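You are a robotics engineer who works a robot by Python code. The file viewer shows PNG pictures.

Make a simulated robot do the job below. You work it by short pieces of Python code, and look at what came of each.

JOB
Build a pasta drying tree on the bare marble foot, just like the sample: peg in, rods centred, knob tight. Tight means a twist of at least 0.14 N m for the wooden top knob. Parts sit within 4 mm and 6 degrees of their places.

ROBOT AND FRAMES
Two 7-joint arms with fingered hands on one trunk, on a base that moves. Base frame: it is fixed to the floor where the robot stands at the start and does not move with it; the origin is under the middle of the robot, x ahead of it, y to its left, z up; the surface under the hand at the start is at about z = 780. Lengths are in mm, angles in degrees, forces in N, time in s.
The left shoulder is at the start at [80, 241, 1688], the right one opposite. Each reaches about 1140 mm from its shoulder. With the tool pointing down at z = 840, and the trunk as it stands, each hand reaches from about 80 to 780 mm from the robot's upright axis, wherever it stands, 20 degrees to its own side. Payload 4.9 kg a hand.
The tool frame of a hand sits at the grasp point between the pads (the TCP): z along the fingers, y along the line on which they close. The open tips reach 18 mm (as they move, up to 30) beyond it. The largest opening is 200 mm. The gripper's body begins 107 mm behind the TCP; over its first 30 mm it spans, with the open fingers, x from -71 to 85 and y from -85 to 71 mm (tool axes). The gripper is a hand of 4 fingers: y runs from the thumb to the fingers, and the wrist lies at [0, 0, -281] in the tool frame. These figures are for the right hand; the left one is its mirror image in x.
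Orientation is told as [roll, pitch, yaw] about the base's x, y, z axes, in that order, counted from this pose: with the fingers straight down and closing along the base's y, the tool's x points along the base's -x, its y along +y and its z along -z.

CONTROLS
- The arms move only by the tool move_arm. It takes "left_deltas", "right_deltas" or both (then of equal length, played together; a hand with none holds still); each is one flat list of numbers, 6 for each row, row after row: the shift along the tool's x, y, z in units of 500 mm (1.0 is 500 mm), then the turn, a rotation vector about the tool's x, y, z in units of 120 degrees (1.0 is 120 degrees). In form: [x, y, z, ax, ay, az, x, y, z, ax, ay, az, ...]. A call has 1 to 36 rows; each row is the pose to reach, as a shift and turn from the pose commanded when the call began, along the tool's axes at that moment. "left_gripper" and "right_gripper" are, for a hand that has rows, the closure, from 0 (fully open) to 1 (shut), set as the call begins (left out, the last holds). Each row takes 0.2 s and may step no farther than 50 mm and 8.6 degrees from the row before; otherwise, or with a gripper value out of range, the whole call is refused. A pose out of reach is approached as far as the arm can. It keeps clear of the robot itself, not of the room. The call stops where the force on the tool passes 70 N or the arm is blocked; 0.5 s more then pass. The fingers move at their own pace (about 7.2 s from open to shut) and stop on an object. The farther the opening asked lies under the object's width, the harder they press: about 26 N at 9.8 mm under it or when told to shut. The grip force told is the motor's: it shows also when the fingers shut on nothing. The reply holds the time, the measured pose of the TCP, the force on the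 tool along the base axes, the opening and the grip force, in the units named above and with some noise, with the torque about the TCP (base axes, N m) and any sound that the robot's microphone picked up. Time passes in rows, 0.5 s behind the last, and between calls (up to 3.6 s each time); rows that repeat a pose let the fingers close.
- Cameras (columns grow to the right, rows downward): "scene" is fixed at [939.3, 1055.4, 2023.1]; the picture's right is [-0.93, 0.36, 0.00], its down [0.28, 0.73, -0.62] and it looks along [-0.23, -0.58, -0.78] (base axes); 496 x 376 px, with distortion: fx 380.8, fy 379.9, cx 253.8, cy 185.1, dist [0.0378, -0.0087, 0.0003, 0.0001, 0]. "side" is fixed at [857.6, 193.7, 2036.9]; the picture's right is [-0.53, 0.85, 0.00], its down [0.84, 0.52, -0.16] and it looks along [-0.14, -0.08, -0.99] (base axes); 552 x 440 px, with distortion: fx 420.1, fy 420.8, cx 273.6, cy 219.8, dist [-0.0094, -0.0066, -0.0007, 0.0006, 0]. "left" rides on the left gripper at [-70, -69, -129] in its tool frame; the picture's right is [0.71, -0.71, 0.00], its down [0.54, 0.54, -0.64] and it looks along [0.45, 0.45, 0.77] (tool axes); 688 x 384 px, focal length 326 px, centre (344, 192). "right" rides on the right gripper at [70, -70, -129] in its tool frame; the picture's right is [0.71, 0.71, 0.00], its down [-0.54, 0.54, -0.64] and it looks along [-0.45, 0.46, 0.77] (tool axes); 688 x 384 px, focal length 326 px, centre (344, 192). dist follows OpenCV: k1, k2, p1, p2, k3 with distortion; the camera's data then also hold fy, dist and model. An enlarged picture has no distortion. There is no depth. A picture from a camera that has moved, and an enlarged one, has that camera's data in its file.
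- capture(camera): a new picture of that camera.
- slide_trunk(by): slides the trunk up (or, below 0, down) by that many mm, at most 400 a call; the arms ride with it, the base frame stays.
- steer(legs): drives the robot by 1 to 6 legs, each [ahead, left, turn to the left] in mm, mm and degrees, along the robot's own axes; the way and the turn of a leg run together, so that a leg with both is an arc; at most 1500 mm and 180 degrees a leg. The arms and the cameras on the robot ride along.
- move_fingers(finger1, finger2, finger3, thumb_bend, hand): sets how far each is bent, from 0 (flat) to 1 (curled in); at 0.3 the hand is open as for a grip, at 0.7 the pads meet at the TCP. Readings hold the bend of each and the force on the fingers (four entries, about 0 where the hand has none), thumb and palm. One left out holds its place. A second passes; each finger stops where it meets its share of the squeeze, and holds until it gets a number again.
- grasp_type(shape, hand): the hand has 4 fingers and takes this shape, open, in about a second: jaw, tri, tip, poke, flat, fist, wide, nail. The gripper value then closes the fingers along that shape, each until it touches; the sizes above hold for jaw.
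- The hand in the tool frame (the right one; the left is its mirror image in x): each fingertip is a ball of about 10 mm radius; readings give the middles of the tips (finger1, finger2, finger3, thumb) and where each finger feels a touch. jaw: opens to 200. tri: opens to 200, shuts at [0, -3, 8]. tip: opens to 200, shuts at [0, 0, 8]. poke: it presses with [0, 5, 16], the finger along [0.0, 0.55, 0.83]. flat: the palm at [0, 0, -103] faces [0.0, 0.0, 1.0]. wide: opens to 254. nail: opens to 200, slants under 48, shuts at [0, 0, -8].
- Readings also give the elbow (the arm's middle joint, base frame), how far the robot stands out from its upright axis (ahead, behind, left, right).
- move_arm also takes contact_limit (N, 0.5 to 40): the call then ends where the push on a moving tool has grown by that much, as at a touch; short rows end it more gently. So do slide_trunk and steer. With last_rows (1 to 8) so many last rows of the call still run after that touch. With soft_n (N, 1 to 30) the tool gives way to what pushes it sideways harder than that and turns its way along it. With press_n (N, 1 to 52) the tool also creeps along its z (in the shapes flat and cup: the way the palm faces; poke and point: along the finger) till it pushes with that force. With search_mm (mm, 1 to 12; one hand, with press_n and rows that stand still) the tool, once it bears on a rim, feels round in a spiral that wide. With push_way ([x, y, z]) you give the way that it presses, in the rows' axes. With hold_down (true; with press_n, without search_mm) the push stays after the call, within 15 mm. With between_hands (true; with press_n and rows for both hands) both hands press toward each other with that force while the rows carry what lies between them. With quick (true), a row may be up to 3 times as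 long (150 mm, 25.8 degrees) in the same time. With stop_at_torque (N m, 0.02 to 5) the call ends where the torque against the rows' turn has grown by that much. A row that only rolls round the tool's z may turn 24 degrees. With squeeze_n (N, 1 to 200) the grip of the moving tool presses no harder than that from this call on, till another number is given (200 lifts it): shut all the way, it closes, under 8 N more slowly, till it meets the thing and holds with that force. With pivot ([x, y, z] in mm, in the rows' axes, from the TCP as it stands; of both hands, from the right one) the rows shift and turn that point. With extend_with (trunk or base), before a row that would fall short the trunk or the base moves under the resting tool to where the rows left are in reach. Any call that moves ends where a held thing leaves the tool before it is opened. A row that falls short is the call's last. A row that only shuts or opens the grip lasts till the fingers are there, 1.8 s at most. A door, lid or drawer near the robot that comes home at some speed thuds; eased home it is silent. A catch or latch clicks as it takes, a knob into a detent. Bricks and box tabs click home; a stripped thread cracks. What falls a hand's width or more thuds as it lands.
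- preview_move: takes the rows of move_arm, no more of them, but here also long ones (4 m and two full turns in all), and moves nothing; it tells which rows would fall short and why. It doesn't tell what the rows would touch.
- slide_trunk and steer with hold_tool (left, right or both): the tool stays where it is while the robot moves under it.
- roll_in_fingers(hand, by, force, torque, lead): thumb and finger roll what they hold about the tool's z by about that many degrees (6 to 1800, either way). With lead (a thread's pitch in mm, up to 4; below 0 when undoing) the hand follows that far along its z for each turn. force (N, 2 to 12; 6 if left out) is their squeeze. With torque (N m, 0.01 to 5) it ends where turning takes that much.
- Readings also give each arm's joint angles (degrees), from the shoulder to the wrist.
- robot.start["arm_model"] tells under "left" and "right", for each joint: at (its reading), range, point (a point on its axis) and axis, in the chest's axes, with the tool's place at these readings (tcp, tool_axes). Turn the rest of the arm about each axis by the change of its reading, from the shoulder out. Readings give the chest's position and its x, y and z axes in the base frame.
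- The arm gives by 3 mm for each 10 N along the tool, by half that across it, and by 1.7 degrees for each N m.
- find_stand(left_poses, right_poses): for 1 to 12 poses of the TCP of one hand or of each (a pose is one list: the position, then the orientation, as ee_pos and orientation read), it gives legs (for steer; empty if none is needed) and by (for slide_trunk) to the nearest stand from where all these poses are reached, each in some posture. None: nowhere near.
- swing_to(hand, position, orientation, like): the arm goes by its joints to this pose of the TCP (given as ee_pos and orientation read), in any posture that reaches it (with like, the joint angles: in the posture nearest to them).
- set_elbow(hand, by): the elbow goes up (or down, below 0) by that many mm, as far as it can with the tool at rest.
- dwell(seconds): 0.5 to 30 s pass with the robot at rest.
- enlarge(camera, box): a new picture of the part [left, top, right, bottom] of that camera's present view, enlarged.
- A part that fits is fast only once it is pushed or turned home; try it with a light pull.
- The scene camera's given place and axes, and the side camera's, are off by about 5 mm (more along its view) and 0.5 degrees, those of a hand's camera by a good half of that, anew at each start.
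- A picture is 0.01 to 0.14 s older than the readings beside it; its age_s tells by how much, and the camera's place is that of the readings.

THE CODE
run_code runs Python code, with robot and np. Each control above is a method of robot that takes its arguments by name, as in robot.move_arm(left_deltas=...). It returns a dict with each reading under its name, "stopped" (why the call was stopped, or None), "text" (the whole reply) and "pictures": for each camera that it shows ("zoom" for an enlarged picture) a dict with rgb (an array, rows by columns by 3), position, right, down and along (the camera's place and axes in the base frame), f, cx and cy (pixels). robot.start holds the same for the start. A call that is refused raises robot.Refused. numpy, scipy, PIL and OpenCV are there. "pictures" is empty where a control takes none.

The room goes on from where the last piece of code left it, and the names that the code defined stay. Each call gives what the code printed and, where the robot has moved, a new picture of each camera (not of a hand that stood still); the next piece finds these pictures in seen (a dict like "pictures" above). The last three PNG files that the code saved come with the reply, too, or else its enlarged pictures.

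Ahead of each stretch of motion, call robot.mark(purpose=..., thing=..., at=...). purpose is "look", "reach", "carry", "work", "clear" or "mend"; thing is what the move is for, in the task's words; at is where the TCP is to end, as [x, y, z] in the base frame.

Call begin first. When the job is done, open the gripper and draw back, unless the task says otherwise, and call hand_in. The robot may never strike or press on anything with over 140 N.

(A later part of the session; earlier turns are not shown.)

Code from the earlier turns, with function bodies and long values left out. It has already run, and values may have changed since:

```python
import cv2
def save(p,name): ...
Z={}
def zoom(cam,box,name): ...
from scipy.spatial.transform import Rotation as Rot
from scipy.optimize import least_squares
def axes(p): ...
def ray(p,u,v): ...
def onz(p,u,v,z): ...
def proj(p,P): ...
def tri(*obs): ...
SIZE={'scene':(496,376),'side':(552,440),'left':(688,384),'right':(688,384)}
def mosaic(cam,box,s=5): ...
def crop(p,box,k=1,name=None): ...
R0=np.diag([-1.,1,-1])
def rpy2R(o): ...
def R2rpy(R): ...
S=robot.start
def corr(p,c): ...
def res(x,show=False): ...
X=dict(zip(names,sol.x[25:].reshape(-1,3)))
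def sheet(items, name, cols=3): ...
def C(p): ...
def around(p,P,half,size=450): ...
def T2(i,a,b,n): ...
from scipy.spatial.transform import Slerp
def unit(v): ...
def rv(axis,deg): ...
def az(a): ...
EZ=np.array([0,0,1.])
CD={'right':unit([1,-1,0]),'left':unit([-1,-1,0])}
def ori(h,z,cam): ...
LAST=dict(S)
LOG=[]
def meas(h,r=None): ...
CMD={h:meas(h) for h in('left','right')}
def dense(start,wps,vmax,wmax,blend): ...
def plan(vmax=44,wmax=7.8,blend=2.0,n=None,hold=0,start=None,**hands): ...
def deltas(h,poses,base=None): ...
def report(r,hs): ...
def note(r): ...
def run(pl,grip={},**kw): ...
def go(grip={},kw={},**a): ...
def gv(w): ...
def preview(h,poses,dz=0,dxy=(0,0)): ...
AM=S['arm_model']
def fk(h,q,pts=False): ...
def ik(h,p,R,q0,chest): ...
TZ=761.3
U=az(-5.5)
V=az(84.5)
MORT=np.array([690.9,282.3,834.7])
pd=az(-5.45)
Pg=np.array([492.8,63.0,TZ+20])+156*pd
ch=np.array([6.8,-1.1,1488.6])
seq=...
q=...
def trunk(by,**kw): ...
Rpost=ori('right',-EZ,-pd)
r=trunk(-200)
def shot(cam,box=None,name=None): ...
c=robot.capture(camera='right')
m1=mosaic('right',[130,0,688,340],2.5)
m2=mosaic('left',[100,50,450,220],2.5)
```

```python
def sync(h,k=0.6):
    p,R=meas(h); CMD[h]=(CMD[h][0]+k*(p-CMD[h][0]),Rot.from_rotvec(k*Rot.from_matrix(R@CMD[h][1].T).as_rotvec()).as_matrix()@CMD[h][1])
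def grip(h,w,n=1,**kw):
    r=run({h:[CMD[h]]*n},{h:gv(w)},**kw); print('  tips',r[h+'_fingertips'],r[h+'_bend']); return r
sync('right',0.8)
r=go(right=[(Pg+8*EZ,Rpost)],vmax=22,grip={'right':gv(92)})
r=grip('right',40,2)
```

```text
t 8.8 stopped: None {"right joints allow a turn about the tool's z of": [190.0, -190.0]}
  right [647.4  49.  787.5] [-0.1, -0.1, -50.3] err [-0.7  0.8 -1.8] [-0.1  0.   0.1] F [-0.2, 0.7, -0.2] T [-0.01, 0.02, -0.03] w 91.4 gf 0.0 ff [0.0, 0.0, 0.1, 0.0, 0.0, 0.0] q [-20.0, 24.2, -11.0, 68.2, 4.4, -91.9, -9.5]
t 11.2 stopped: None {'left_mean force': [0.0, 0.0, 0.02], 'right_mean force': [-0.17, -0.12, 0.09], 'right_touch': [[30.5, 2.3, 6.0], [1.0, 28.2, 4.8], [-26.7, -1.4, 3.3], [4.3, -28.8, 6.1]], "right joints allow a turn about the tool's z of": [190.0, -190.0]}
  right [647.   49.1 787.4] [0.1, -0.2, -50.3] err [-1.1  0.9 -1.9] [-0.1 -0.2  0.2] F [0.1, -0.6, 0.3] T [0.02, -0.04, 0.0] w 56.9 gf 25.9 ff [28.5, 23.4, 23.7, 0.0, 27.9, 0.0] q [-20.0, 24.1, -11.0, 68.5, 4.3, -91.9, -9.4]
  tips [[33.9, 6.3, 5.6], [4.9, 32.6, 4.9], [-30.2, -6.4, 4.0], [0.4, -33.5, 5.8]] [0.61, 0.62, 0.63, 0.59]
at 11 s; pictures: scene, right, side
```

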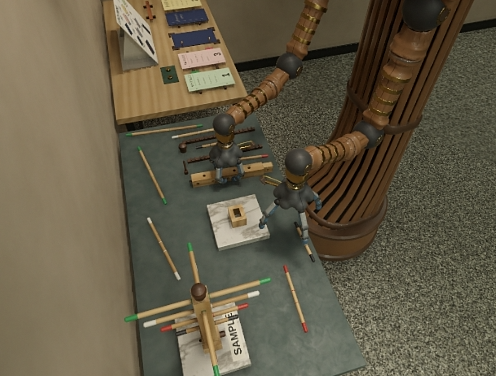

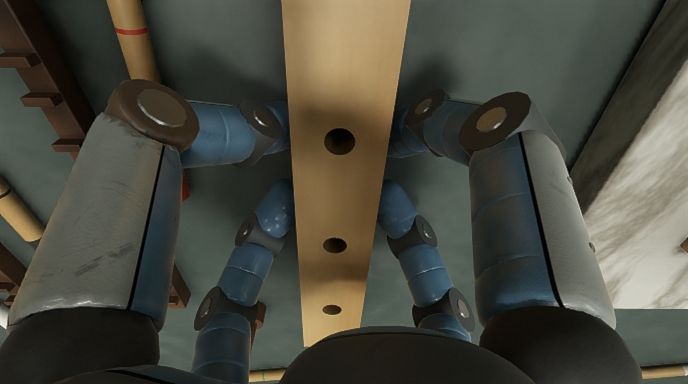

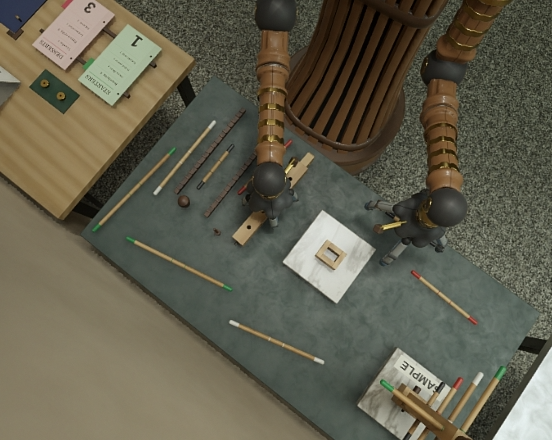

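```python
sync('right',0.7)
p=dict(seen['right']); p['cam']='right'; pc=C(p)
hs=np.array([onz(pc,*uv,TZ+40) for uv in [(339.5,141.5),(335.3,245.5),(332,310)]]); print(hs, np.degrees(np.arctan2(*(hs[2]-hs[0])[[1,0]])))
a=shot('side',[222,142,322,252],'a')
def blob(p,u,v,r=14,thr=None):
    g=np.asarray(p['rgb']).astype(float).sum(2); u0,v0=int(round(u)),int(round(v)); w=g[v0-r:v0+r+1,u0-r:u0+r+1]
    t=thr or 0.55*np.percentile(w,80); m=(w<t).astype('uint8'); n,lab,st,cen=cv2.connectedComponentsWithStats(m)
    k=1+np.argmin([np.hypot(*(c-r))+(100 if s_[4]<15 else 0) for c,s_ in zip(cen[1:],st[1:])]); return cen[k]+[u0-r,v0-r],st[k][4]
hs2=[]
for n in ['H1','H3','H4']:
    try:
        uv,A=blob(a,*proj(C(a),X[n]),20); hs2.append(onz(C(a),*uv,TZ+40)); print(n,uv,A,hs2[-1],X[n])
    except Exception as e: print(n,e)
```

```text
[[621.1  51.9 801.3]
 [686.1  43.  801.3]
 [751.7  33.6 801.3]] -7.9473275403503845
H1 [337.9 146.5] 715 [559.2  54.5 801.3] [552.   56.7 799.8]
H3 [237.5 280.4] 115 [685.5  45.  801.3] [679.8  44.5 799.9]
H4 [182.3 342.8] 234 [746.6  35.3 801.3] [743.3  38.3 799.7]
at 11 s; pictures: a.png
```

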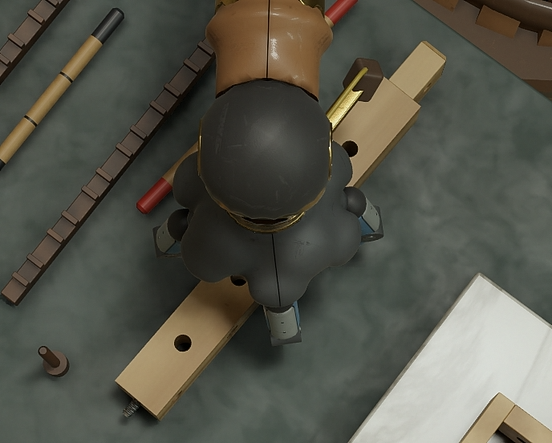

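```python
HELD={}
def set_held(h,o,Ro): p,R=CMD[h]; HELD[h]=(R.T@(o-p),R.T@Ro)
def tcp_for(h,o,Ro): t,Rt=HELD[h]; R=Ro@Rt.T; return np.array(o,float)-R@t,R
def obj_at(h,pose=None): p,R=pose or CMD[h]; t,Rt=HELD[h]; return p+R@t,R@Rt
a_=az(-7.9); set_held('right',np.array([746.6,35.3,TZ+21.5])-252*a_,np.array([np.cross(-EZ,a_),-EZ,a_]).T); print(HELD)
RF=np.array([U,V,EZ]).T
pe,Re=tcp_for('right',MORT+56*EZ,RF)
pl=plan(right=[(CMD['right'][0]+50*EZ,None,25),(pe+35*EZ-25*V,Re),(pe,Re,18)],wmax=7)
for pose in pl['right'][::2]:
    o,Ro=obj_at('right',pose); print(pose[0],'tenon',o-42*Ro[:,2],'top',o+320*Ro[:,2])
low=min((obj_at('right',q)[0]-42*obj_at('right',q)[1][:,2])[2] for q in pl['right'][3:]); print(low)
if low>805:
    robot.mark(purpose='carry',thing='post',at=tcp_for('right',MORT,RF)[0].tolist())
    r=run(pl); print(r['right_fingertips'])
```

```text
{'right': (array([ 112.2, -102.3,    4.8]), array([[-0.7,  0. , -0.7],
       [-0.7, -0. ,  0.7],
       [ 0. ,  1. ,  0. ]]))}
[647.3  48.8 794.1] tenon [455.4  75.7 789. ] top [814.  26. 789.]
[647.9  51.6 834.5] tenon [455.6  75.3 826.2] top [814.9  31.6 832.1]
[651.9  71.6 864.8] tenon [460.8  74.  832.3] top [819.1  71.3 883.6]
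[656.6  94.8 892.1] tenon [473.9  76.4 829.8] top [817.5 113.9 937.4]
[661.3 118.  919.5] tenon [494.3  84.3 826.9] top [809.4 151.8 991.8]
[665.9 141.2 946.8] tenon [520.9  98.3 825.5] top [ 795.4  184.3 1045.3]
[670.6 164.4 974.1] tenon [552.6 119.2 827.1] top [ 776.6  210.8 1096.2]
[ 675.3  187.6 1001.4] tenon [587.7 147.  833.3] top [ 754.5  231.  1143.3]
[ 679.9  210.8 1028.7] tenon [624.5 181.5 845.3] top [ 730.6  245.2 1185.4]
[ 684.6  234.  1056. ] tenon [661.1 222.  864. ] top [ 706.5  253.9 1221.7]
[ 688.6  256.5 1068.9] tenon [687.6 260.7 875.1] top [ 690.   262.6 1237. ]
[ 690.4  274.6 1046.1] tenon [690.7 279.7 852.3] top [ 690.7  279.7 1214.3]
825.4510848053235
t 12.9 stopped: stopped in row 7 (right hand): the held thing left the tool; the commanded pose is now the measured one {"right joints allow a turn about the tool's z of": [200.0, -160.0], 'stopped in row 7 (right hand)': 'the held thing left the tool; the commanded pose is now the measured one'}
  right [653.9  85.5 885.6] [18.1, -2.4, -37.8] err [ -36.8 -191.6 -156.9] [-49.6  63.3 -58. ] F [-0.2, 0.6, -0.6] T [0.01, -0.01, 0.01] w 40.8 gf 0.0 ff [0.0, 0.1, 0.0, 0.1, 0.0, 0.0] q [-17.8, 16.8, -12.1, 90.8, 8.1, -89.4, -21.5]
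[[19.9, -1.1, 3.0], [2.1, 18.8, 3.7], [-19.3, -0.2, 3.6], [-0.3, -22.5, 3.8]]
at 13 s; pictures: scene, right, side
```

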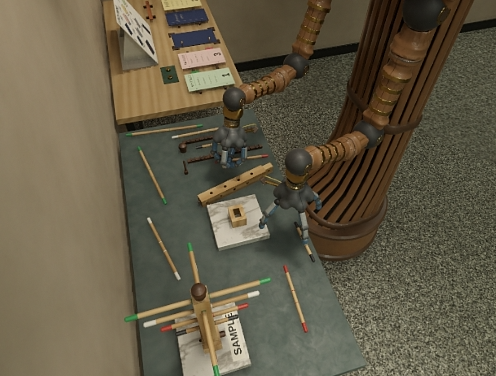

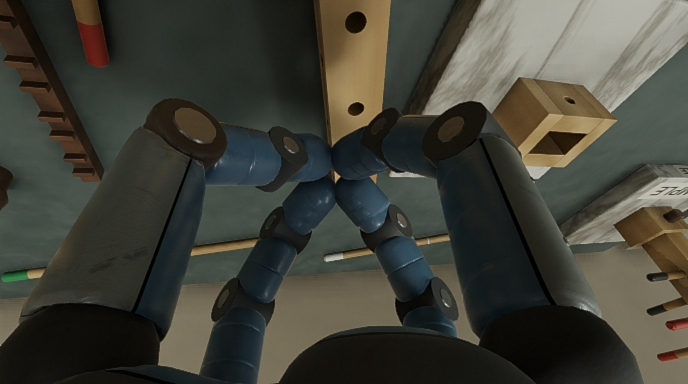

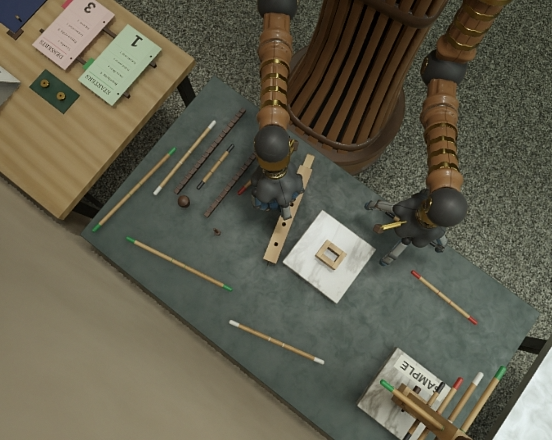

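```python
print('\n'.join(l for l in r['text'].split('\n') if not l.startswith('left')))
m3=mosaic('side',[225,135,385,310],5); Z['m3']=m3; save(m3,'m3.png')
m4=mosaic('scene',[180,105,300,255],5); Z['m4']=m4; save(m4,'m4.png')
m5=shot('right',[170,80,510,270],'m5')
for n in ['F1','F2','F3','F4','S1','S2','S3','S4','R1a','R1b']: print(n,proj(C(m3),X[n]),proj(C(m4),X[n]))
```

```text
time_s: 12.9
right_ee_pos: [653.9, 85.5, 885.6]
right_orientation: [18.1, -2.4, -37.8]
right_ft_force: [-0.2, 0.6, -0.6]
right_ft_torque: [0.01, -0.01, 0.01]
right_grip_width: 40.8
right_gripper_force: 0.0
right_shape: jaw
right_bend: [0.68, 0.68, 0.68, 0.62]
right_finger forces: [0.0, 0.1, 0.0, 0.1, 0.0, 0.0]
right_fingertips: [[19.9, -1.1, 3.0], [2.1, 18.8, 3.7], [-19.3, -0.2, 3.6], [-0.3, -22.5, 3.8]]
right_joint angles: [-17.8, 16.8, -12.1, 90.8, 8.1, -89.4, -21.5]
right_elbow: [235.1, -182.6, 1069.1]
right joints allow a turn about the tool's z of: [200.0, -160.0]
trunk travel left (down, up): [-506.0, 334.0]
robot x, y, heading: [-0.4, 1.4, 0.0]
stands out: [714.0, 300.0, 527.0, 338.0]
chest position: [4.1, 2.4, 1487.9]
chest axes: [[1.0, 0.0, -0.0032], [0.0, 1.0, -0.0011], [0.0032, 0.0011, 1.0]]
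stopped in row 7 (right hand): the held thing left the tool; the commanded pose is now the measured one
F1 [288.2 635.7] [133.5 501.1]
F2 [488.5 374.6] [373.  445.6]
F3 [753.9 572.1] [447.1 646.9]
F4 [557.7 841.4] [190.5 713.9]
S1 [453.6 600.2] [236.8 511.4]
S2 [513.2 521.7] [309.6 496.1]
S3 [609.6 595.5] [332.8 567.7]
S4 [551.3 673.9] [259.4 584.6]
R1a [ 66.7 296.6] [174. 286.]
R1b [333.2  26.9] [440.3 251.6]
at 13 s; pictures: m3.png, m4.png, m5.png
```

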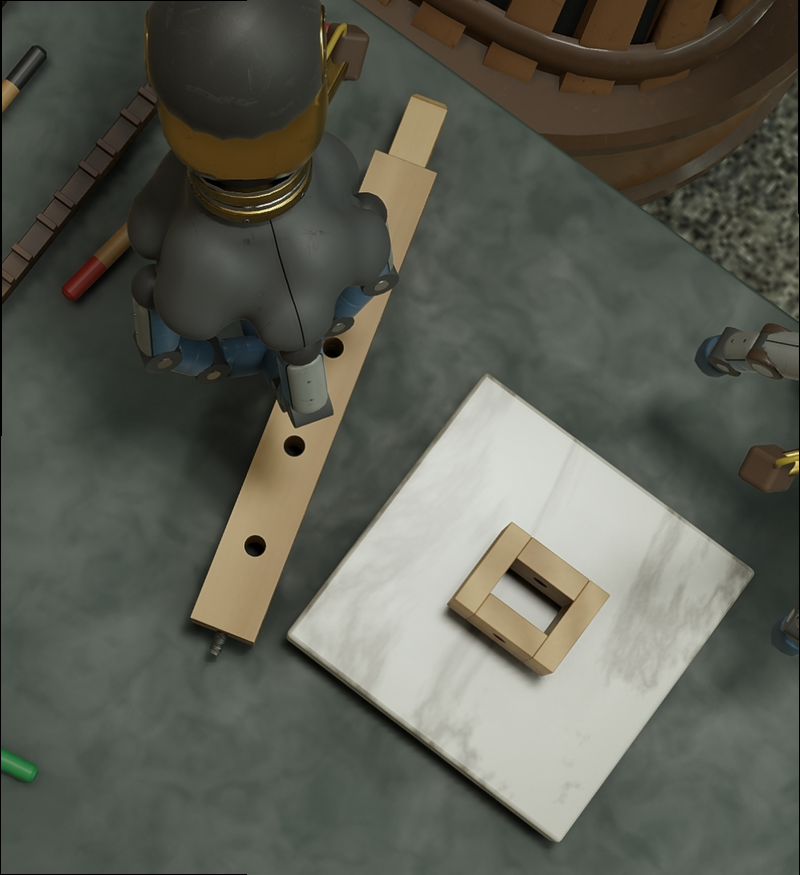

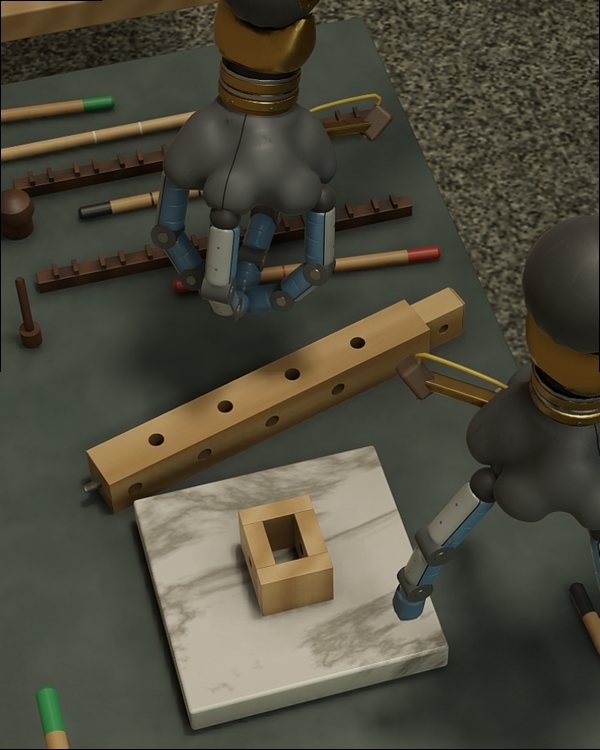

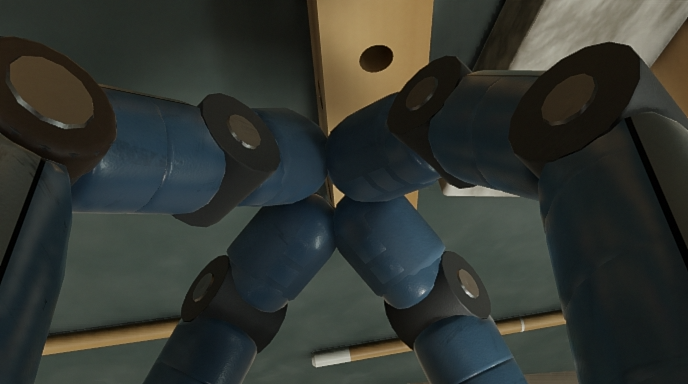

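```python
r=note(robot.dwell(seconds=0.5)); report(r,['right']); print(r['right_fingertips'],r['right_bend'])
a=shot('scene',[200,130,260,175]); b=shot('side',[245,172,310,225]); c=shot('right',[280,130,392,215])
sh=sheet([a,b,c],'sh2')
p,R=meas('right')
for q in sh: print([proj(C(q),p+R@np.array(t)).round().tolist() for t in r['right_fingertips']], q['f'])
s3=C(m3); s4=C(m4)
hs=np.array([tri((s3,*blob(m3,*u,18)[0]),(s4,*blob(m4,*v,11)[0]))[0] for u,v in [((294,445),(225,407)),((255,546),(156,440))]]); print(hs)
cs=np.array([onz(s3,*u,TZ+40) for u in [(375,151),(437,171),(191,618),(254,642)]]); print(cs, cs[:2].mean(0),cs[2:].mean(0))
```

```text
t 13.4 stopped: None {'left_mean force': [-0.04, -0.12, 0.08], 'right_mean force': [-0.07, -0.12, -0.19]}
  right [654.3  85.4 885.2] [18.0, -2.3, -37.9] err [ 0.4 -0.1 -0.4] [-0.   0.1 -0.1] F [-0.2, -0.3, 0.0] T [0.01, 0.01, -0.04] w 39.8 gf 0.0 ff [0.1, 0.0, 0.0, 0.0, 0.0, 0.0] q [-17.8, 16.7, -12.0, 90.8, 8.1, -89.3, -21.5]
[[29.0, -0.1, 8.7], [0.3, 29.8, 8.0], [-30.3, 0.1, 8.0], [0.0, -29.6, 8.5]] [0.62, 0.62, 0.62, 0.62]
[[287.0, 320.0], [212.0, 335.0], [171.0, 289.0], [249.0, 276.0]] 3151.2
[[1066.0, 255.0], [1017.0, 356.0], [900.0, 313.0], [955.0, 213.0]] 3519.2
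[[1936.0, -12.0], [1917.0, 291.0], [1571.0, 294.0], [1543.0, -15.0]] 1475.0
[[683.8 118.8 800.4]
 [746.7 130.6 800.4]]
[[503.5  65.4 801.3]
 [494.3 103.9 801.3]
 [802.8 121.5 801.3]
 [795.1 160.3 801.3]] [498.9  84.6 801.3] [799.  140.9 801.3]
at 13 s; pictures: scene, side
```

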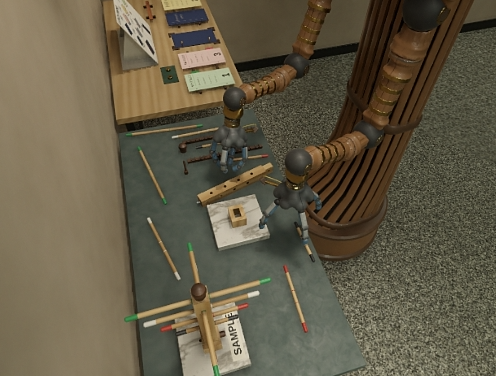

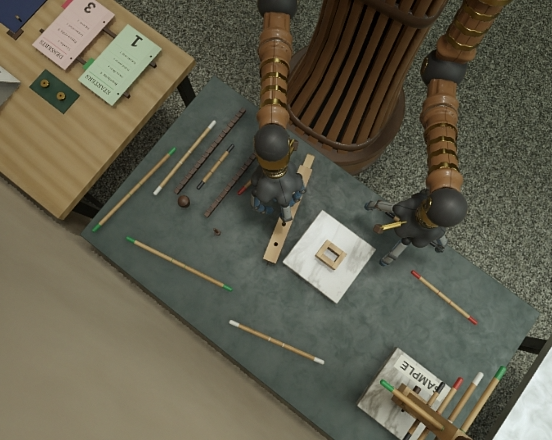

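```python
sync('right',0.5)
pd=az(10.63); Pg=np.array([498.9,84.6,TZ+20])+156*pd; Rpost=ori('right',-EZ,-pd)
robot.mark(purpose='mend',thing='post',at=(Pg+7*EZ).tolist())
r=go(right=[(Pg+52*EZ,Rpost,7),(Pg+7*EZ,Rpost,16)],grip={'right':gv(90)})
r=grip('right',0,3,squeeze_n=10)
```

```text
t 17.0 stopped: None {"right joints allow a turn about the tool's z of": [210.0, -170.0]}
  right [653.2 114.4 787.7] [-0.2, 0.2, -34.3] err [ 1.   1.  -0.6] [-0.1  0.3  0.1] F [0.4, 0.0, 0.5] T [0.03, 0.02, 0.04] w 89.8 gf 0.1 ff [0.0, 0.0, 0.1, 0.0, 0.0, 0.0] q [-23.7, 30.6, -14.7, 58.6, 7.4, -88.4, -19.4]
t 19.4 stopped: None {'left_mean force': [0.05, -0.04, 0.11], 'right_mean force': [0.22, 0.03, 0.0], 'right_touch': [[31.4, -3.1, 6.6], [-1.9, 31.2, 6.9], [-31.0, 3.4, 7.4], [4.9, -32.6, 7.5]], "right joints allow a turn about the tool's z of": [210.0, -170.0]}
  right [653.1 114.4 787.3] [-0.3, 0.2, -34.3] err [ 0.9  1.  -1. ] [-0.1  0.3  0.1] F [0.6, 0.1, 0.4] T [-0.02, -0.01, -0.03] w 58.5 gf 9.9 ff [7.2, 7.7, 7.8, 0.0, 7.1, 0.1] q [-23.7, 30.6, -14.7, 58.6, 7.4, -88.4, -19.4]
  tips [[36.8, 3.1, 7.2], [3.1, 36.6, 7.8], [-36.2, -3.3, 7.4], [-0.3, -38.6, 7.4]] [0.6, 0.6, 0.6, 0.58]
at 19 s; pictures: scene, right, side
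```

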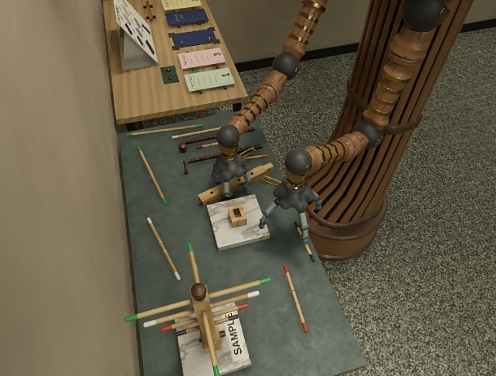

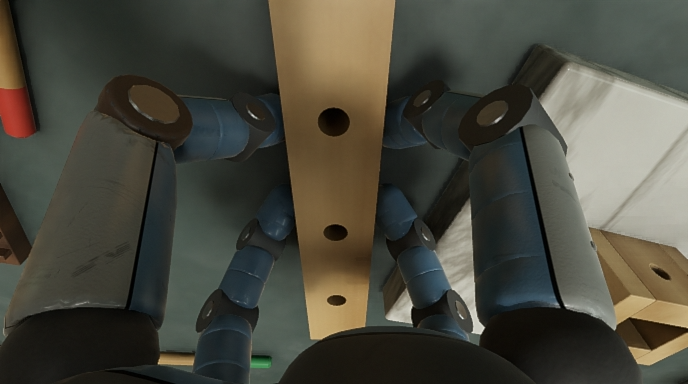

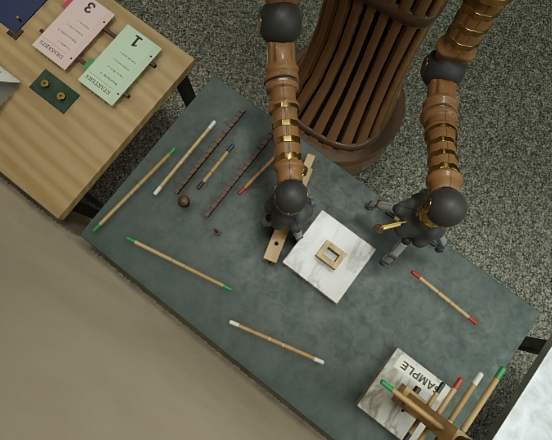

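```python
sync('right',0.7)
set_held('right',np.array([498.9,84.6,TZ+20]),np.array([np.cross(-EZ,pd),-EZ,pd]).T)
robot.mark(purpose='carry',thing='post',at=tcp_for('right',MORT,RF)[0].tolist())
r=go(right=[(CMD['right'][0]+32*EZ,None,11)]); print(r['right_fingertips'])
```

```text
t 20.7 stopped: None {'right_touch': [[30.8, -4.1, 7.0], [-2.0, 30.7, 7.2], [-31.0, 3.0, 7.1], [5.3, -33.0, 7.9]], "right joints allow a turn about the tool's z of": [210.0, -170.0]}
  right [652.7 112.7 818.2] [0.0, 0.0, -34.4] err [-0.1 -1.4 -1.4] [ 0.1 -0.2 -0.1] F [-0.3, -0.6, -4.0] T [0.05, -0.12, 0.03] w 58.9 gf 10.4 ff [8.8, 10.4, 10.1, 0.0, 9.2, 0.0] q [-23.1, 29.7, -14.7, 64.4, 7.2, -93.0, -19.2]
[[37.0, 0.9, 6.7], [3.1, 36.6, 7.8], [-36.6, -2.7, 6.5], [0.0, -39.3, 7.9]]
at 21 s; pictures: scene, right, side
```

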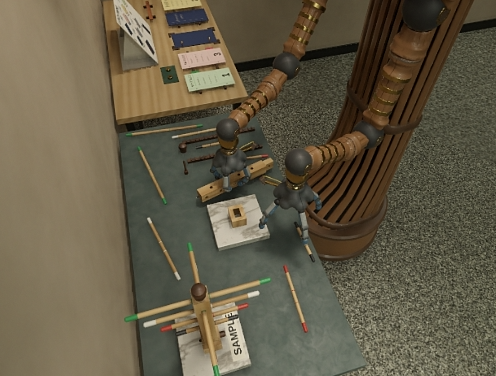

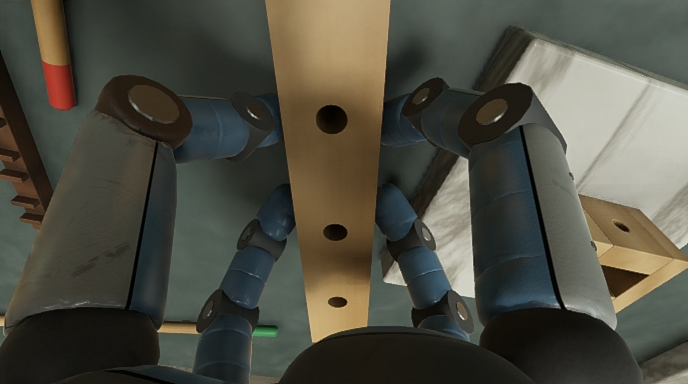

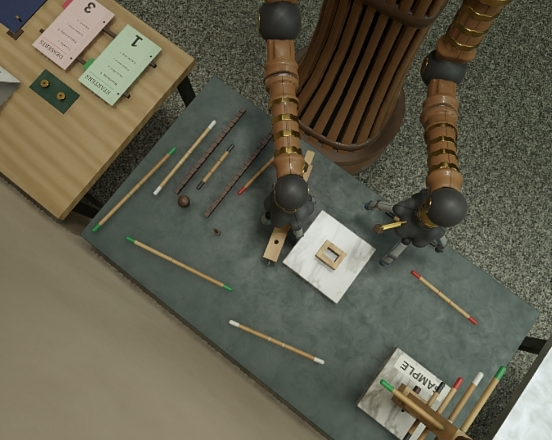

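```python
o0,Ro0=obj_at('right'); p0=CMD['right'][0]
pe,Re=tcp_for('right',MORT+56*EZ,RF)
def postR(s): return rv(EZ,(84.5-10.63)*s)@rv(np.cross(pd,EZ),90*s)@Ro0@HELD['right'][1].T
print(np.round(postR(1)-Re,3).max())
pm=pe+22*EZ-14*V
def postP(s): return p0+(pm-p0)*np.array([s,s,np.sin(s*np.pi/2)])
wps=[(postP(s),postR(s)) for s in np.linspace(0,1,11)[1:]]+[(pe,Re,12)]
for w in wps:
    o,Ro=obj_at('right',w[:2]); print(w[0],'tenon',o-42*Ro[:,2],'top',o+320*Ro[:,2])
r=go(right=wps[:4],wmax=5); print(r['right_fingertips'])
```

```text
-0.0
[656.4 128.9 858.7] tenon [470.8  67.9 821.4] top [810.9 178.5 878. ]
[659.9 143.7 896.8] tenon [491.2  62.9 829.4] top [802.2 210.6 941.3]
[663.5 158.5 933. ] tenon [517.4  63.7 837.2] top [ 788.5  238.3 1001.5]
[667.  173.3 966.4] tenon [547.4  71.5 844.5] top [ 771.2  260.5 1057.3]
[670.6 188.1 996.3] tenon [579.2  87.3 851.3] top [ 751.9  276.2 1107.3]
[ 674.2  202.9 1021.7] tenon [610.5 111.1 857.2] top [ 732.7  285.3 1150.1]
[ 677.7  217.7 1042.2] tenon [639.  142.5 862.3] top [ 715.2  288.1 1184.8]
[ 681.3  232.5 1057.2] tenon [662.6 180.3 866.3] top [ 701.4  285.3 1210.5]
[ 684.8  247.3 1066.4] tenon [679.8 223.  869.1] top [ 692.5  278.2 1226.6]
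[ 688.4  262.2 1069.4] tenon [689.6 268.4 870.7] top [ 689.6  268.4 1232.7]
[ 689.7  276.1 1047.4] tenon [690.9 282.3 848.7] top [ 690.9  282.3 1210.7]
t 23.5 stopped: None {'right_touch': [[32.2, -4.2, 7.0], [-1.6, 31.0, 6.8], [-31.2, 2.8, 6.7], [4.3, -34.5, 6.2]], "right joints allow a turn about the tool's z of": [230.0, -240.0]}
  right [665.2 171.2 967. ] [26.9, -24.5, -10.5] err [-1.8 -2.1  0.6] [-0.  -0.   0.2] F [-0.7, -0.4, -3.4] T [0.02, -0.09, 0.04] w 58.8 gf 10.3 ff [9.0, 11.5, 11.1, 0.0, 9.3, 0.0] q [-16.8, 15.8, -20.6, 99.0, 6.7, -77.8, -46.3]
[[37.0, 0.9, 6.7], [3.1, 36.6, 7.8], [-36.6, -2.7, 6.5], [0.3, -38.8, 6.9]]
at 24 s; pictures: scene, right, side
```

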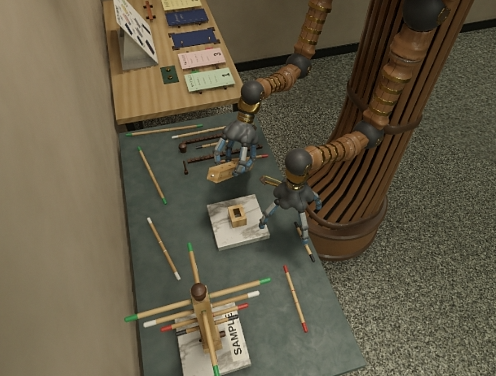

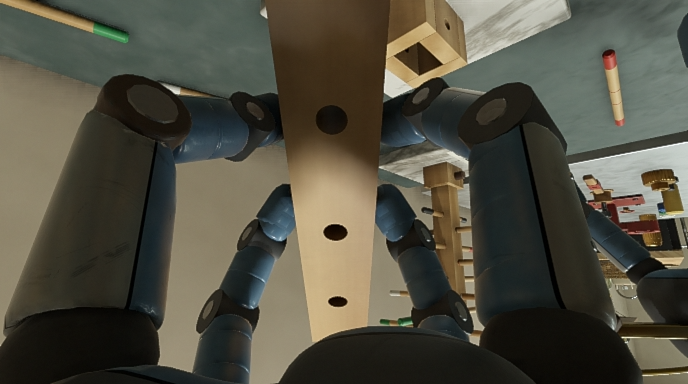

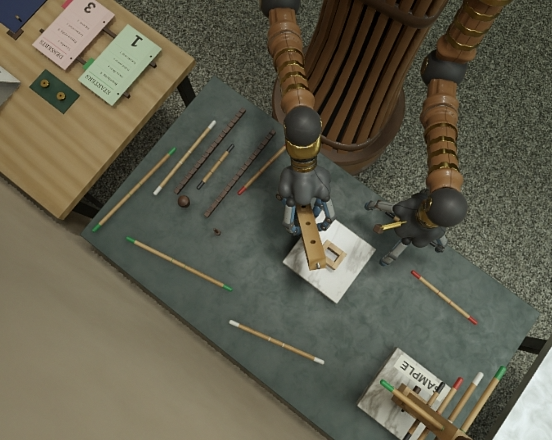

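```python
sync('right',0.5)
r=go(right=wps[4:],wmax=6); print(r['right_fingertips'])
def base_pic(cam):
    p=dict(S['pictures'][cam]) if cam in('scene','side') else dict(robot.capture(camera=cam)['pictures'][cam])
    p['cam']=cam; return p
def look(cam,P,s=6,bp=None):
    W,H=SIZE[cam]; u,v=proj(C(bp or base_pic(cam)),P); w,h=W/s,H/s
    u=np.clip(u,w/2,W-w/2); v=np.clip(v,h/2,H-h/2)
    return shot(cam,[u-w/2,v-h/2,u+w/2,v+h/2])
m6=mosaic('scene',[195,140,265,235],6); m7=mosaic('side',[295,215,375,285],6)
sh=sheet([crop(m6,[0,0,420,570],2),crop(m7,[40,0,440,420],2)],'sh3')
```

```text
t 27.2 stopped: None {'right_touch': [[32.5, -4.2, 6.7], [-2.2, 31.3, 7.2], [-30.8, 3.6, 6.9], [4.7, -34.3, 6.7]], "right joints allow a turn about the tool's z of": [310.0, -30.0]}
  right [ 689.1  277.  1046.9] [89.5, -45.1, -5.3] err [-0.6  0.9 -0.5] [-0.1 -0.  -0.1] F [-0.1, 0.6, -3.1] T [0.0, 0.01, 0.02] w 59.5 gf 10.1 ff [9.4, 11.3, 11.2, 0.0, 9.6, 0.0] q [-12.0, 23.3, -15.8, 67.5, 95.8, -57.7, -135.2]
[[37.0, 0.9, 6.7], [3.1, 36.6, 7.8], [-36.6, -2.7, 6.5], [0.3, -38.8, 6.9]]
at 27 s; pictures: scene, right, side, sh3.png
```

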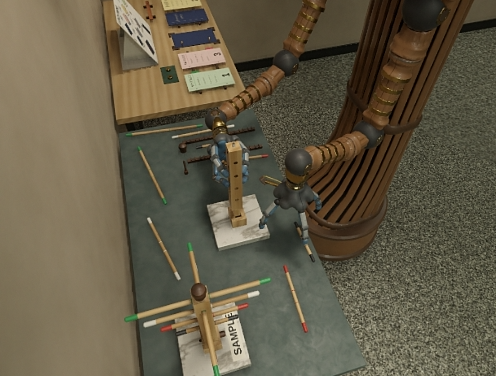

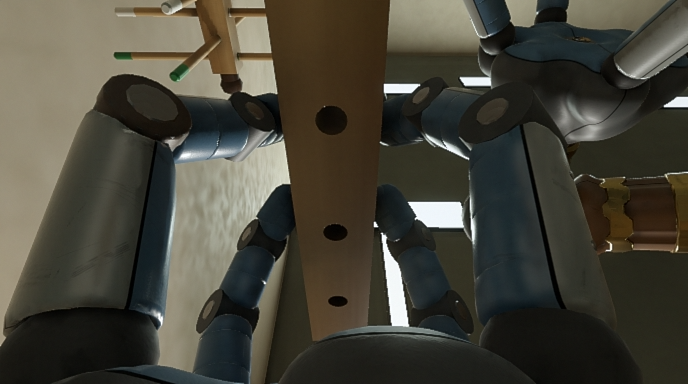

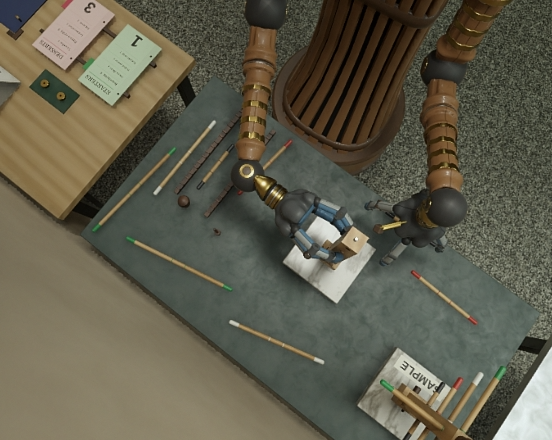

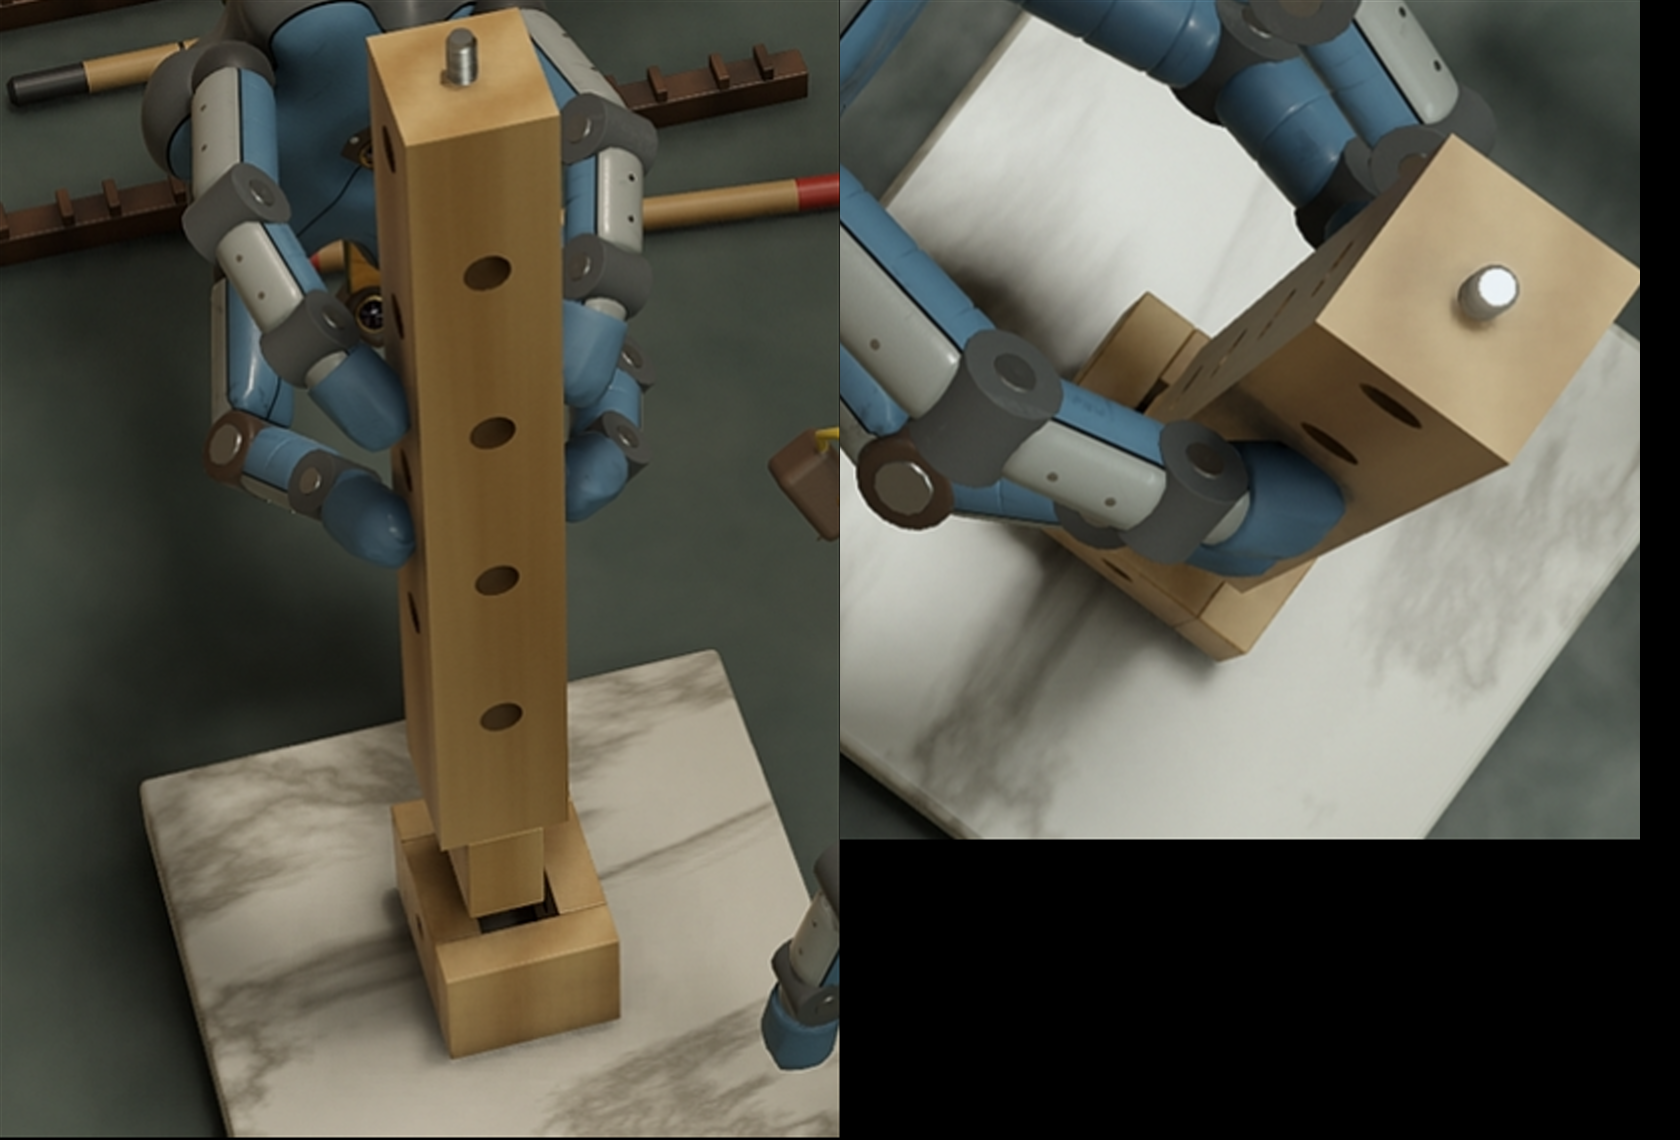

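```python
def fitpose(obs,o0,R0_,show=True):
    def f(x):
        R=Rot.from_rotvec(np.radians(x[3:])).as_matrix()@R0_
        return np.concatenate([proj(p,o0+x[:3]+R@np.array(P,float))-uv for p,P,uv in obs])
    s_=least_squares(f,np.zeros(6),loss='soft_l1',f_scale=1.5)
    if show: print('fit',np.round(s_.x,2).tolist(),'res',s_.fun)
    return o0+s_.x[:3],Rot.from_rotvec(np.radians(s_.x[3:])).as_matrix()@R0_
a,b=C(sh[0]),C(sh[1])
obs=[(a,(20,-20,305),(367,37)),(a,(-20,-20,305),(520,7)),(a,(-20,20,305),(558,115)),(a,(20,20,305),(406,147)),(a,(20,20,0),(441,850)),(a,(-20,20,0),(569,822)),(a,(12,20,-39),(471,917)),(a,(-12,20,-39),(545,901)),
(a,(0,20,252),(487,272)),(a,(0,20,188),(492,433)),(a,(0,20,124),(497,580)),(a,(0,20,60),(501,716)),
(b,(20,-20,305),(1317,321)),(b,(-20,-20,305),(1452,133)),(b,(20,20,305),(1508,463)),(b,(20,20,0),(1243,594)),(b,(20,0,284),(1391,405)),(b,(20,0,220),(1330,443))]
o,Ro=fitpose(obs,MORT+56*EZ,RF)
print('tenon tip in foot frame',RF.T@(o-42*Ro[:,2]-MORT),'stud',Ro.T@(tri((a,461,38),(b,1496,286))[0]-o))
print([proj(a,X[n]) for n in('S4','S3','S1')],[proj(b,X[n]) for n in('S4','S2')])
sync('right',0.5); print('by hand model',obj_at('right')[0],o)
```

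```text
fit [3.55, 1.14, -4.72, 0.36, -0.91, -0.02] res [ 3.1 -1.3  1.5 -0.3  4.4 -0.8  2.  -2.4  0.3  0.5  0.2 -0.5 -1.1  0.9  0.  -0.4  2.5  0.3  2.  -0.7  1.2 -0.   1.1  0.7 -2.6  0.3  0.6  2.3 -0.3  2.6 -1.1
  0.2 -2.   1.7 -1.6  0.8]
tenon tip in foot frame [4.1 1.8 9.3] stud [  0.1  -0.2 318.1]
[array([442.4, 983. ]), array([618.6, 942.6]), array([388.2, 807.3])] [array([1243.2,  657.3]), array([1151.7,  292.2])]
by hand model [690.7 282.6 890.4] [694.4 283.4 886. ]
at 27 s; pictures: none, as the robot has not moved
```

```python
set_held('right',o,Ro)
r=go(right=[tcp_for('right',MORT+45*EZ,RF)+(3,),tcp_for('right',MORT+34*EZ,RF)+(3,),tcp_for('right',MORT-5*EZ,RF)+(5,)],blend=1,kw=dict(contact_limit=6))
print(r['right_fingertips'],RF.T@(obj_at('right',meas('right'))[0]-MORT))
a=look('scene',MORT); save(a,'a.png')
```

```text
t 30.8 stopped: stopped in row 15 (right hand): the force on the tool changed by as much as was asked; the commanded pose now lies on the row's line, as far along as the tool got {'right_touch': [[30.9, -3.1, 6.3], [-2.4, 31.0, 6.9], [-31.4, 3.1, 6.7], [4.7, -32.9, 6.6]], "right joints allow a turn about the tool's z of": [320.0, -30.0], 'stopped in row 15 (right hand)': "the force on the tool changed by as much as was asked; the commanded pose now lies on the row's line, as far along as the tool got"}
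  right [687.8 277.4 996.9] [89.1, -44.6, -5.2] err [-0.6  1.   5.9] [ 0.1 -0.4 -0.3] F [0.6, -0.4, -2.0] T [-0.03, -0.04, 0.02] w 60.3 gf 9.7 ff [9.6, 12.0, 11.2, 0.0, 10.5, 0.0] q [-14.0, 24.3, -14.0, 58.7, 99.9, -58.4, -143.4]
[[36.9, 1.4, 5.8], [1.8, 35.9, 7.4], [-36.6, -2.7, 6.5], [0.9, -37.7, 6.2]] [0.4 1.2 0.9]
at 31 s; pictures: scene, right, side, a.png
```

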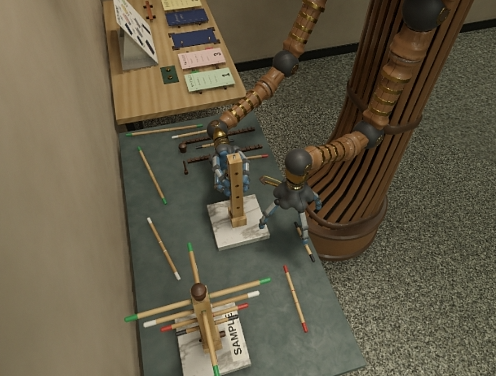

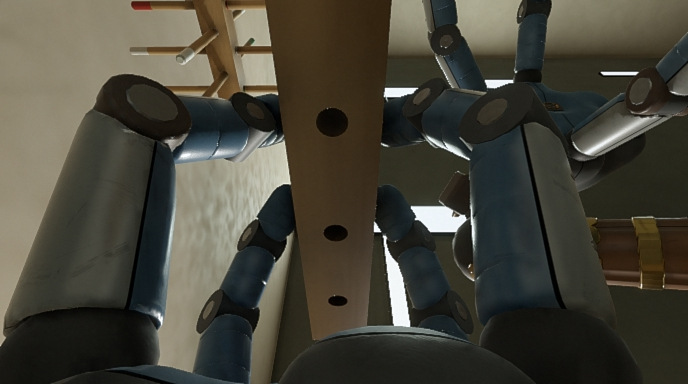

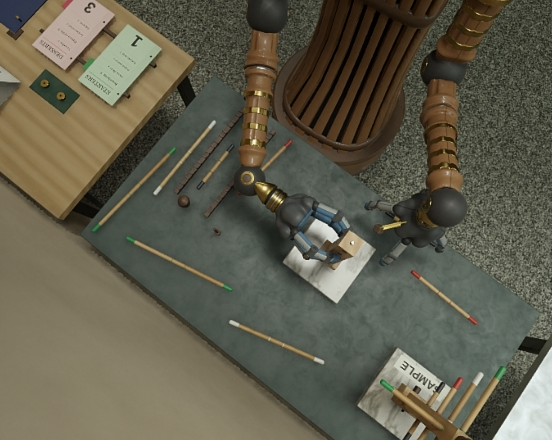

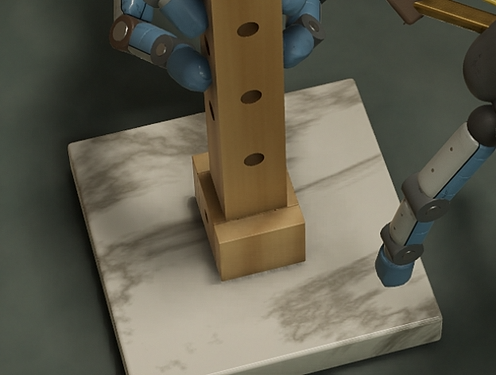

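```python
def rep2(r):
    pass
_report=report
def report(r,hs):
    print('t',r['time_s'],'stopped:',(r['stopped'] or '')[:110],{k:v for k,v in r.items() if k not in S and k!='pictures' and 'allow a turn' not in k and not k.startswith('stopped') and not any(k.startswith(o) for o in('left','right') if o not in hs)})
    for h in hs:
        p,R=meas(h,r)
        print(' ',h,p,'err',p-CMD[h][0],np.degrees(Rot.from_matrix(R@CMD[h][1].T).as_rotvec()),'F',r[h+'_ft_force'],'T',r[h+'_ft_torque'],'w',r[h+'_grip_width'],'gf',r[h+'_gripper_force'],'ff',r[h+'_finger forces'],'q',np.round(r[h+'_joint angles']).astype(int).tolist())
PEG=np.array([807.6,-40.8,TZ])
Rpeg=ori('right',-EZ,az(190))
robot.mark(purpose='clear',thing='post',at=(CMD['right'][0]-60*V).tolist())
r=grip('right',84)
robot.mark(purpose='reach',thing='peg',at=(PEG+78*EZ).tolist())
pr=CMD['right'][0]
r=go(right=[(pr-60*V,None,25),(PEG+[-10,10,150],Rpeg),(PEG+112*EZ,Rpeg,20)],
     left=[([515,375,915],rv(EZ,-60)@R0),([500,330,925],rv(EZ,-120)@R0)],grip={'left':gv(50)})
a=shot('right',[230,70,460,330]); b=look('scene',PEG+80*EZ); c=look('scene',MORT)
sh=sheet([a,b,c],'sh4')
p,R=meas('right')
for q in sh[:2]: print('peg',proj(C(q),PEG+80*EZ),proj(C(q),PEG+17.5*EZ),'tips',[proj(C(q),p+R@np.array(t)).round().tolist() for t in r['right_fingertips']])
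```

```text
t 32.2 stopped:  {'right_mean force': [0.39, -0.08, -0.42]}
  right [688.3 277.2 996.8] err [ 0.5 -0.2 -0.1] [ 0.1 -0.   0.1] F [-0.8, 0.7, 0.8] T [-0.01, 0.0, 0.02] w 86.3 gf 0.0 ff [0.0, 0.1, 0.0, 0.0, 0.1, 0.0] q [-14, 24, -14, 58, 100, -58, -144]
  tips [[50.8, -0.4, 8.5], [-0.3, 52.1, 8.4], [-52.3, 1.1, 8.1], [-0.2, -52.4, 7.8]] [0.54, 0.53, 0.53, 0.52]
t 38.0 stopped:  {}
  right [810.  -42.6 873.6] err [ 2.4 -1.8  0.3] [0.2 0.3 0.1] F [-0.7, 0.1, 0.6] T [-0.02, -0.02, -0.03] w 86.4 gf 0.1 ff [0.0, 0.0, 0.0, 0.0, 0.1, 0.1] q [-7, 45, -19, 47, 14, -90, -34]
  left [497.5 328.5 924.4] err [-2.5 -1.5 -0.6] [ 0.  -0.1 -0. ] F [-0.7, -0.7, 0.0] T [0.03, -0.01, 0.02] w 50.5 gf 0.1 ff [0.0, 0.0, 0.0, 0.0, 0.1, 0.0] q [-72, 20, 97, 119, -22, -115, -66]
peg [340.3  99.2] [340.4  33.6] tips [[451.0, 41.0], [427.0, 215.0], [245.0, 216.0], [209.0, 39.0]]
peg [933.8 187. ] [945.9 245.9] tips [[996.0, 175.0], [898.0, 218.0], [852.0, 151.0], [950.0, 108.0]]
at 38 s; pictures: scene, right, left, side
```

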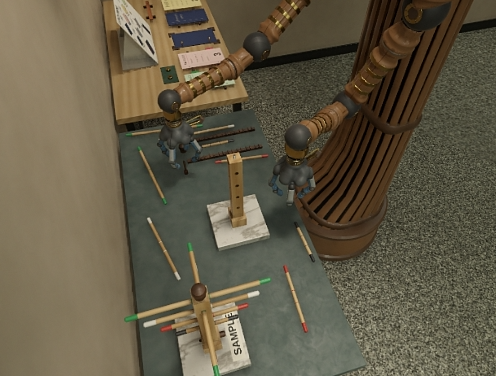

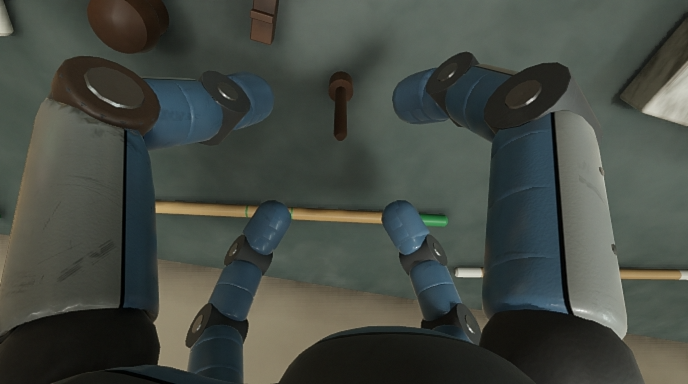

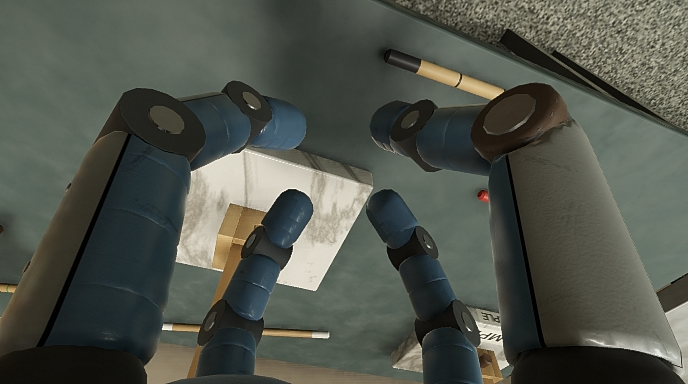

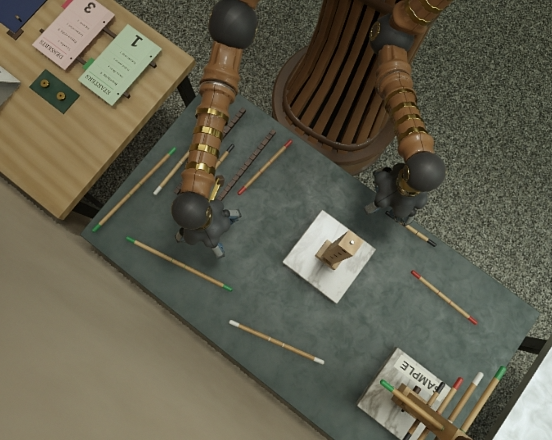

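```python
sh=sheet([a,b,c,look('left',MORT-28*U-20*EZ,4)],'sh4',2)
print(LAST['left_elbow'],LAST['right_elbow'])
s_=rv(np.cross(az(-80),EZ),35)@az(-80); lat=unit(np.cross(EZ,s_)); RH=np.array([s_,lat,np.cross(s_,lat)]).T
OH=np.array([620,50,815.])
def pegL(o,Ro,th=15,x=26,dz=-0.6):
    z=Ro@np.array([np.sin(np.radians(th)),0,-np.cos(np.radians(th))]); return o+Ro@np.array([x,0,dz])-8*z,ori('left',z,-Ro[:,0])
PEGF=MORT-46*U-19.7*EZ
print(s_,pegL(OH,RH)[0])
preview('left',[pegL(OH+45*RH[:,2],RH),pegL(OH,RH),pegL(PEGF-90*U+20*EZ,RF),pegL(PEGF-42*U,RF)])
preview('right',[(PEG+78*EZ,Rpeg),(OH+78*s_,ori('right',-s_,az(190)))])
```

```text
[166.8, 115.6, 1067.2] [419.3, -184.0, 1201.4]
[ 0.1 -0.8  0.6] [622.7  34.7 834.6]
every row is in reach
left fingertips at the last pose, as now bent (base frame): [[601.0, 267.0, 808.0], [647.0, 262.0, 820.0], [653.0, 311.0, 820.0], [606.0, 314.0, 808.0]]
every row is in reach
right fingertips at the last pose, as now bent (base frame): [[592.0, 6.0, 884.0], [664.0, 20.0, 884.0], [671.0, -22.0, 824.0], [599.0, -35.0, 824.0]]
at 38 s; pictures: scene, side, sh4.png
```

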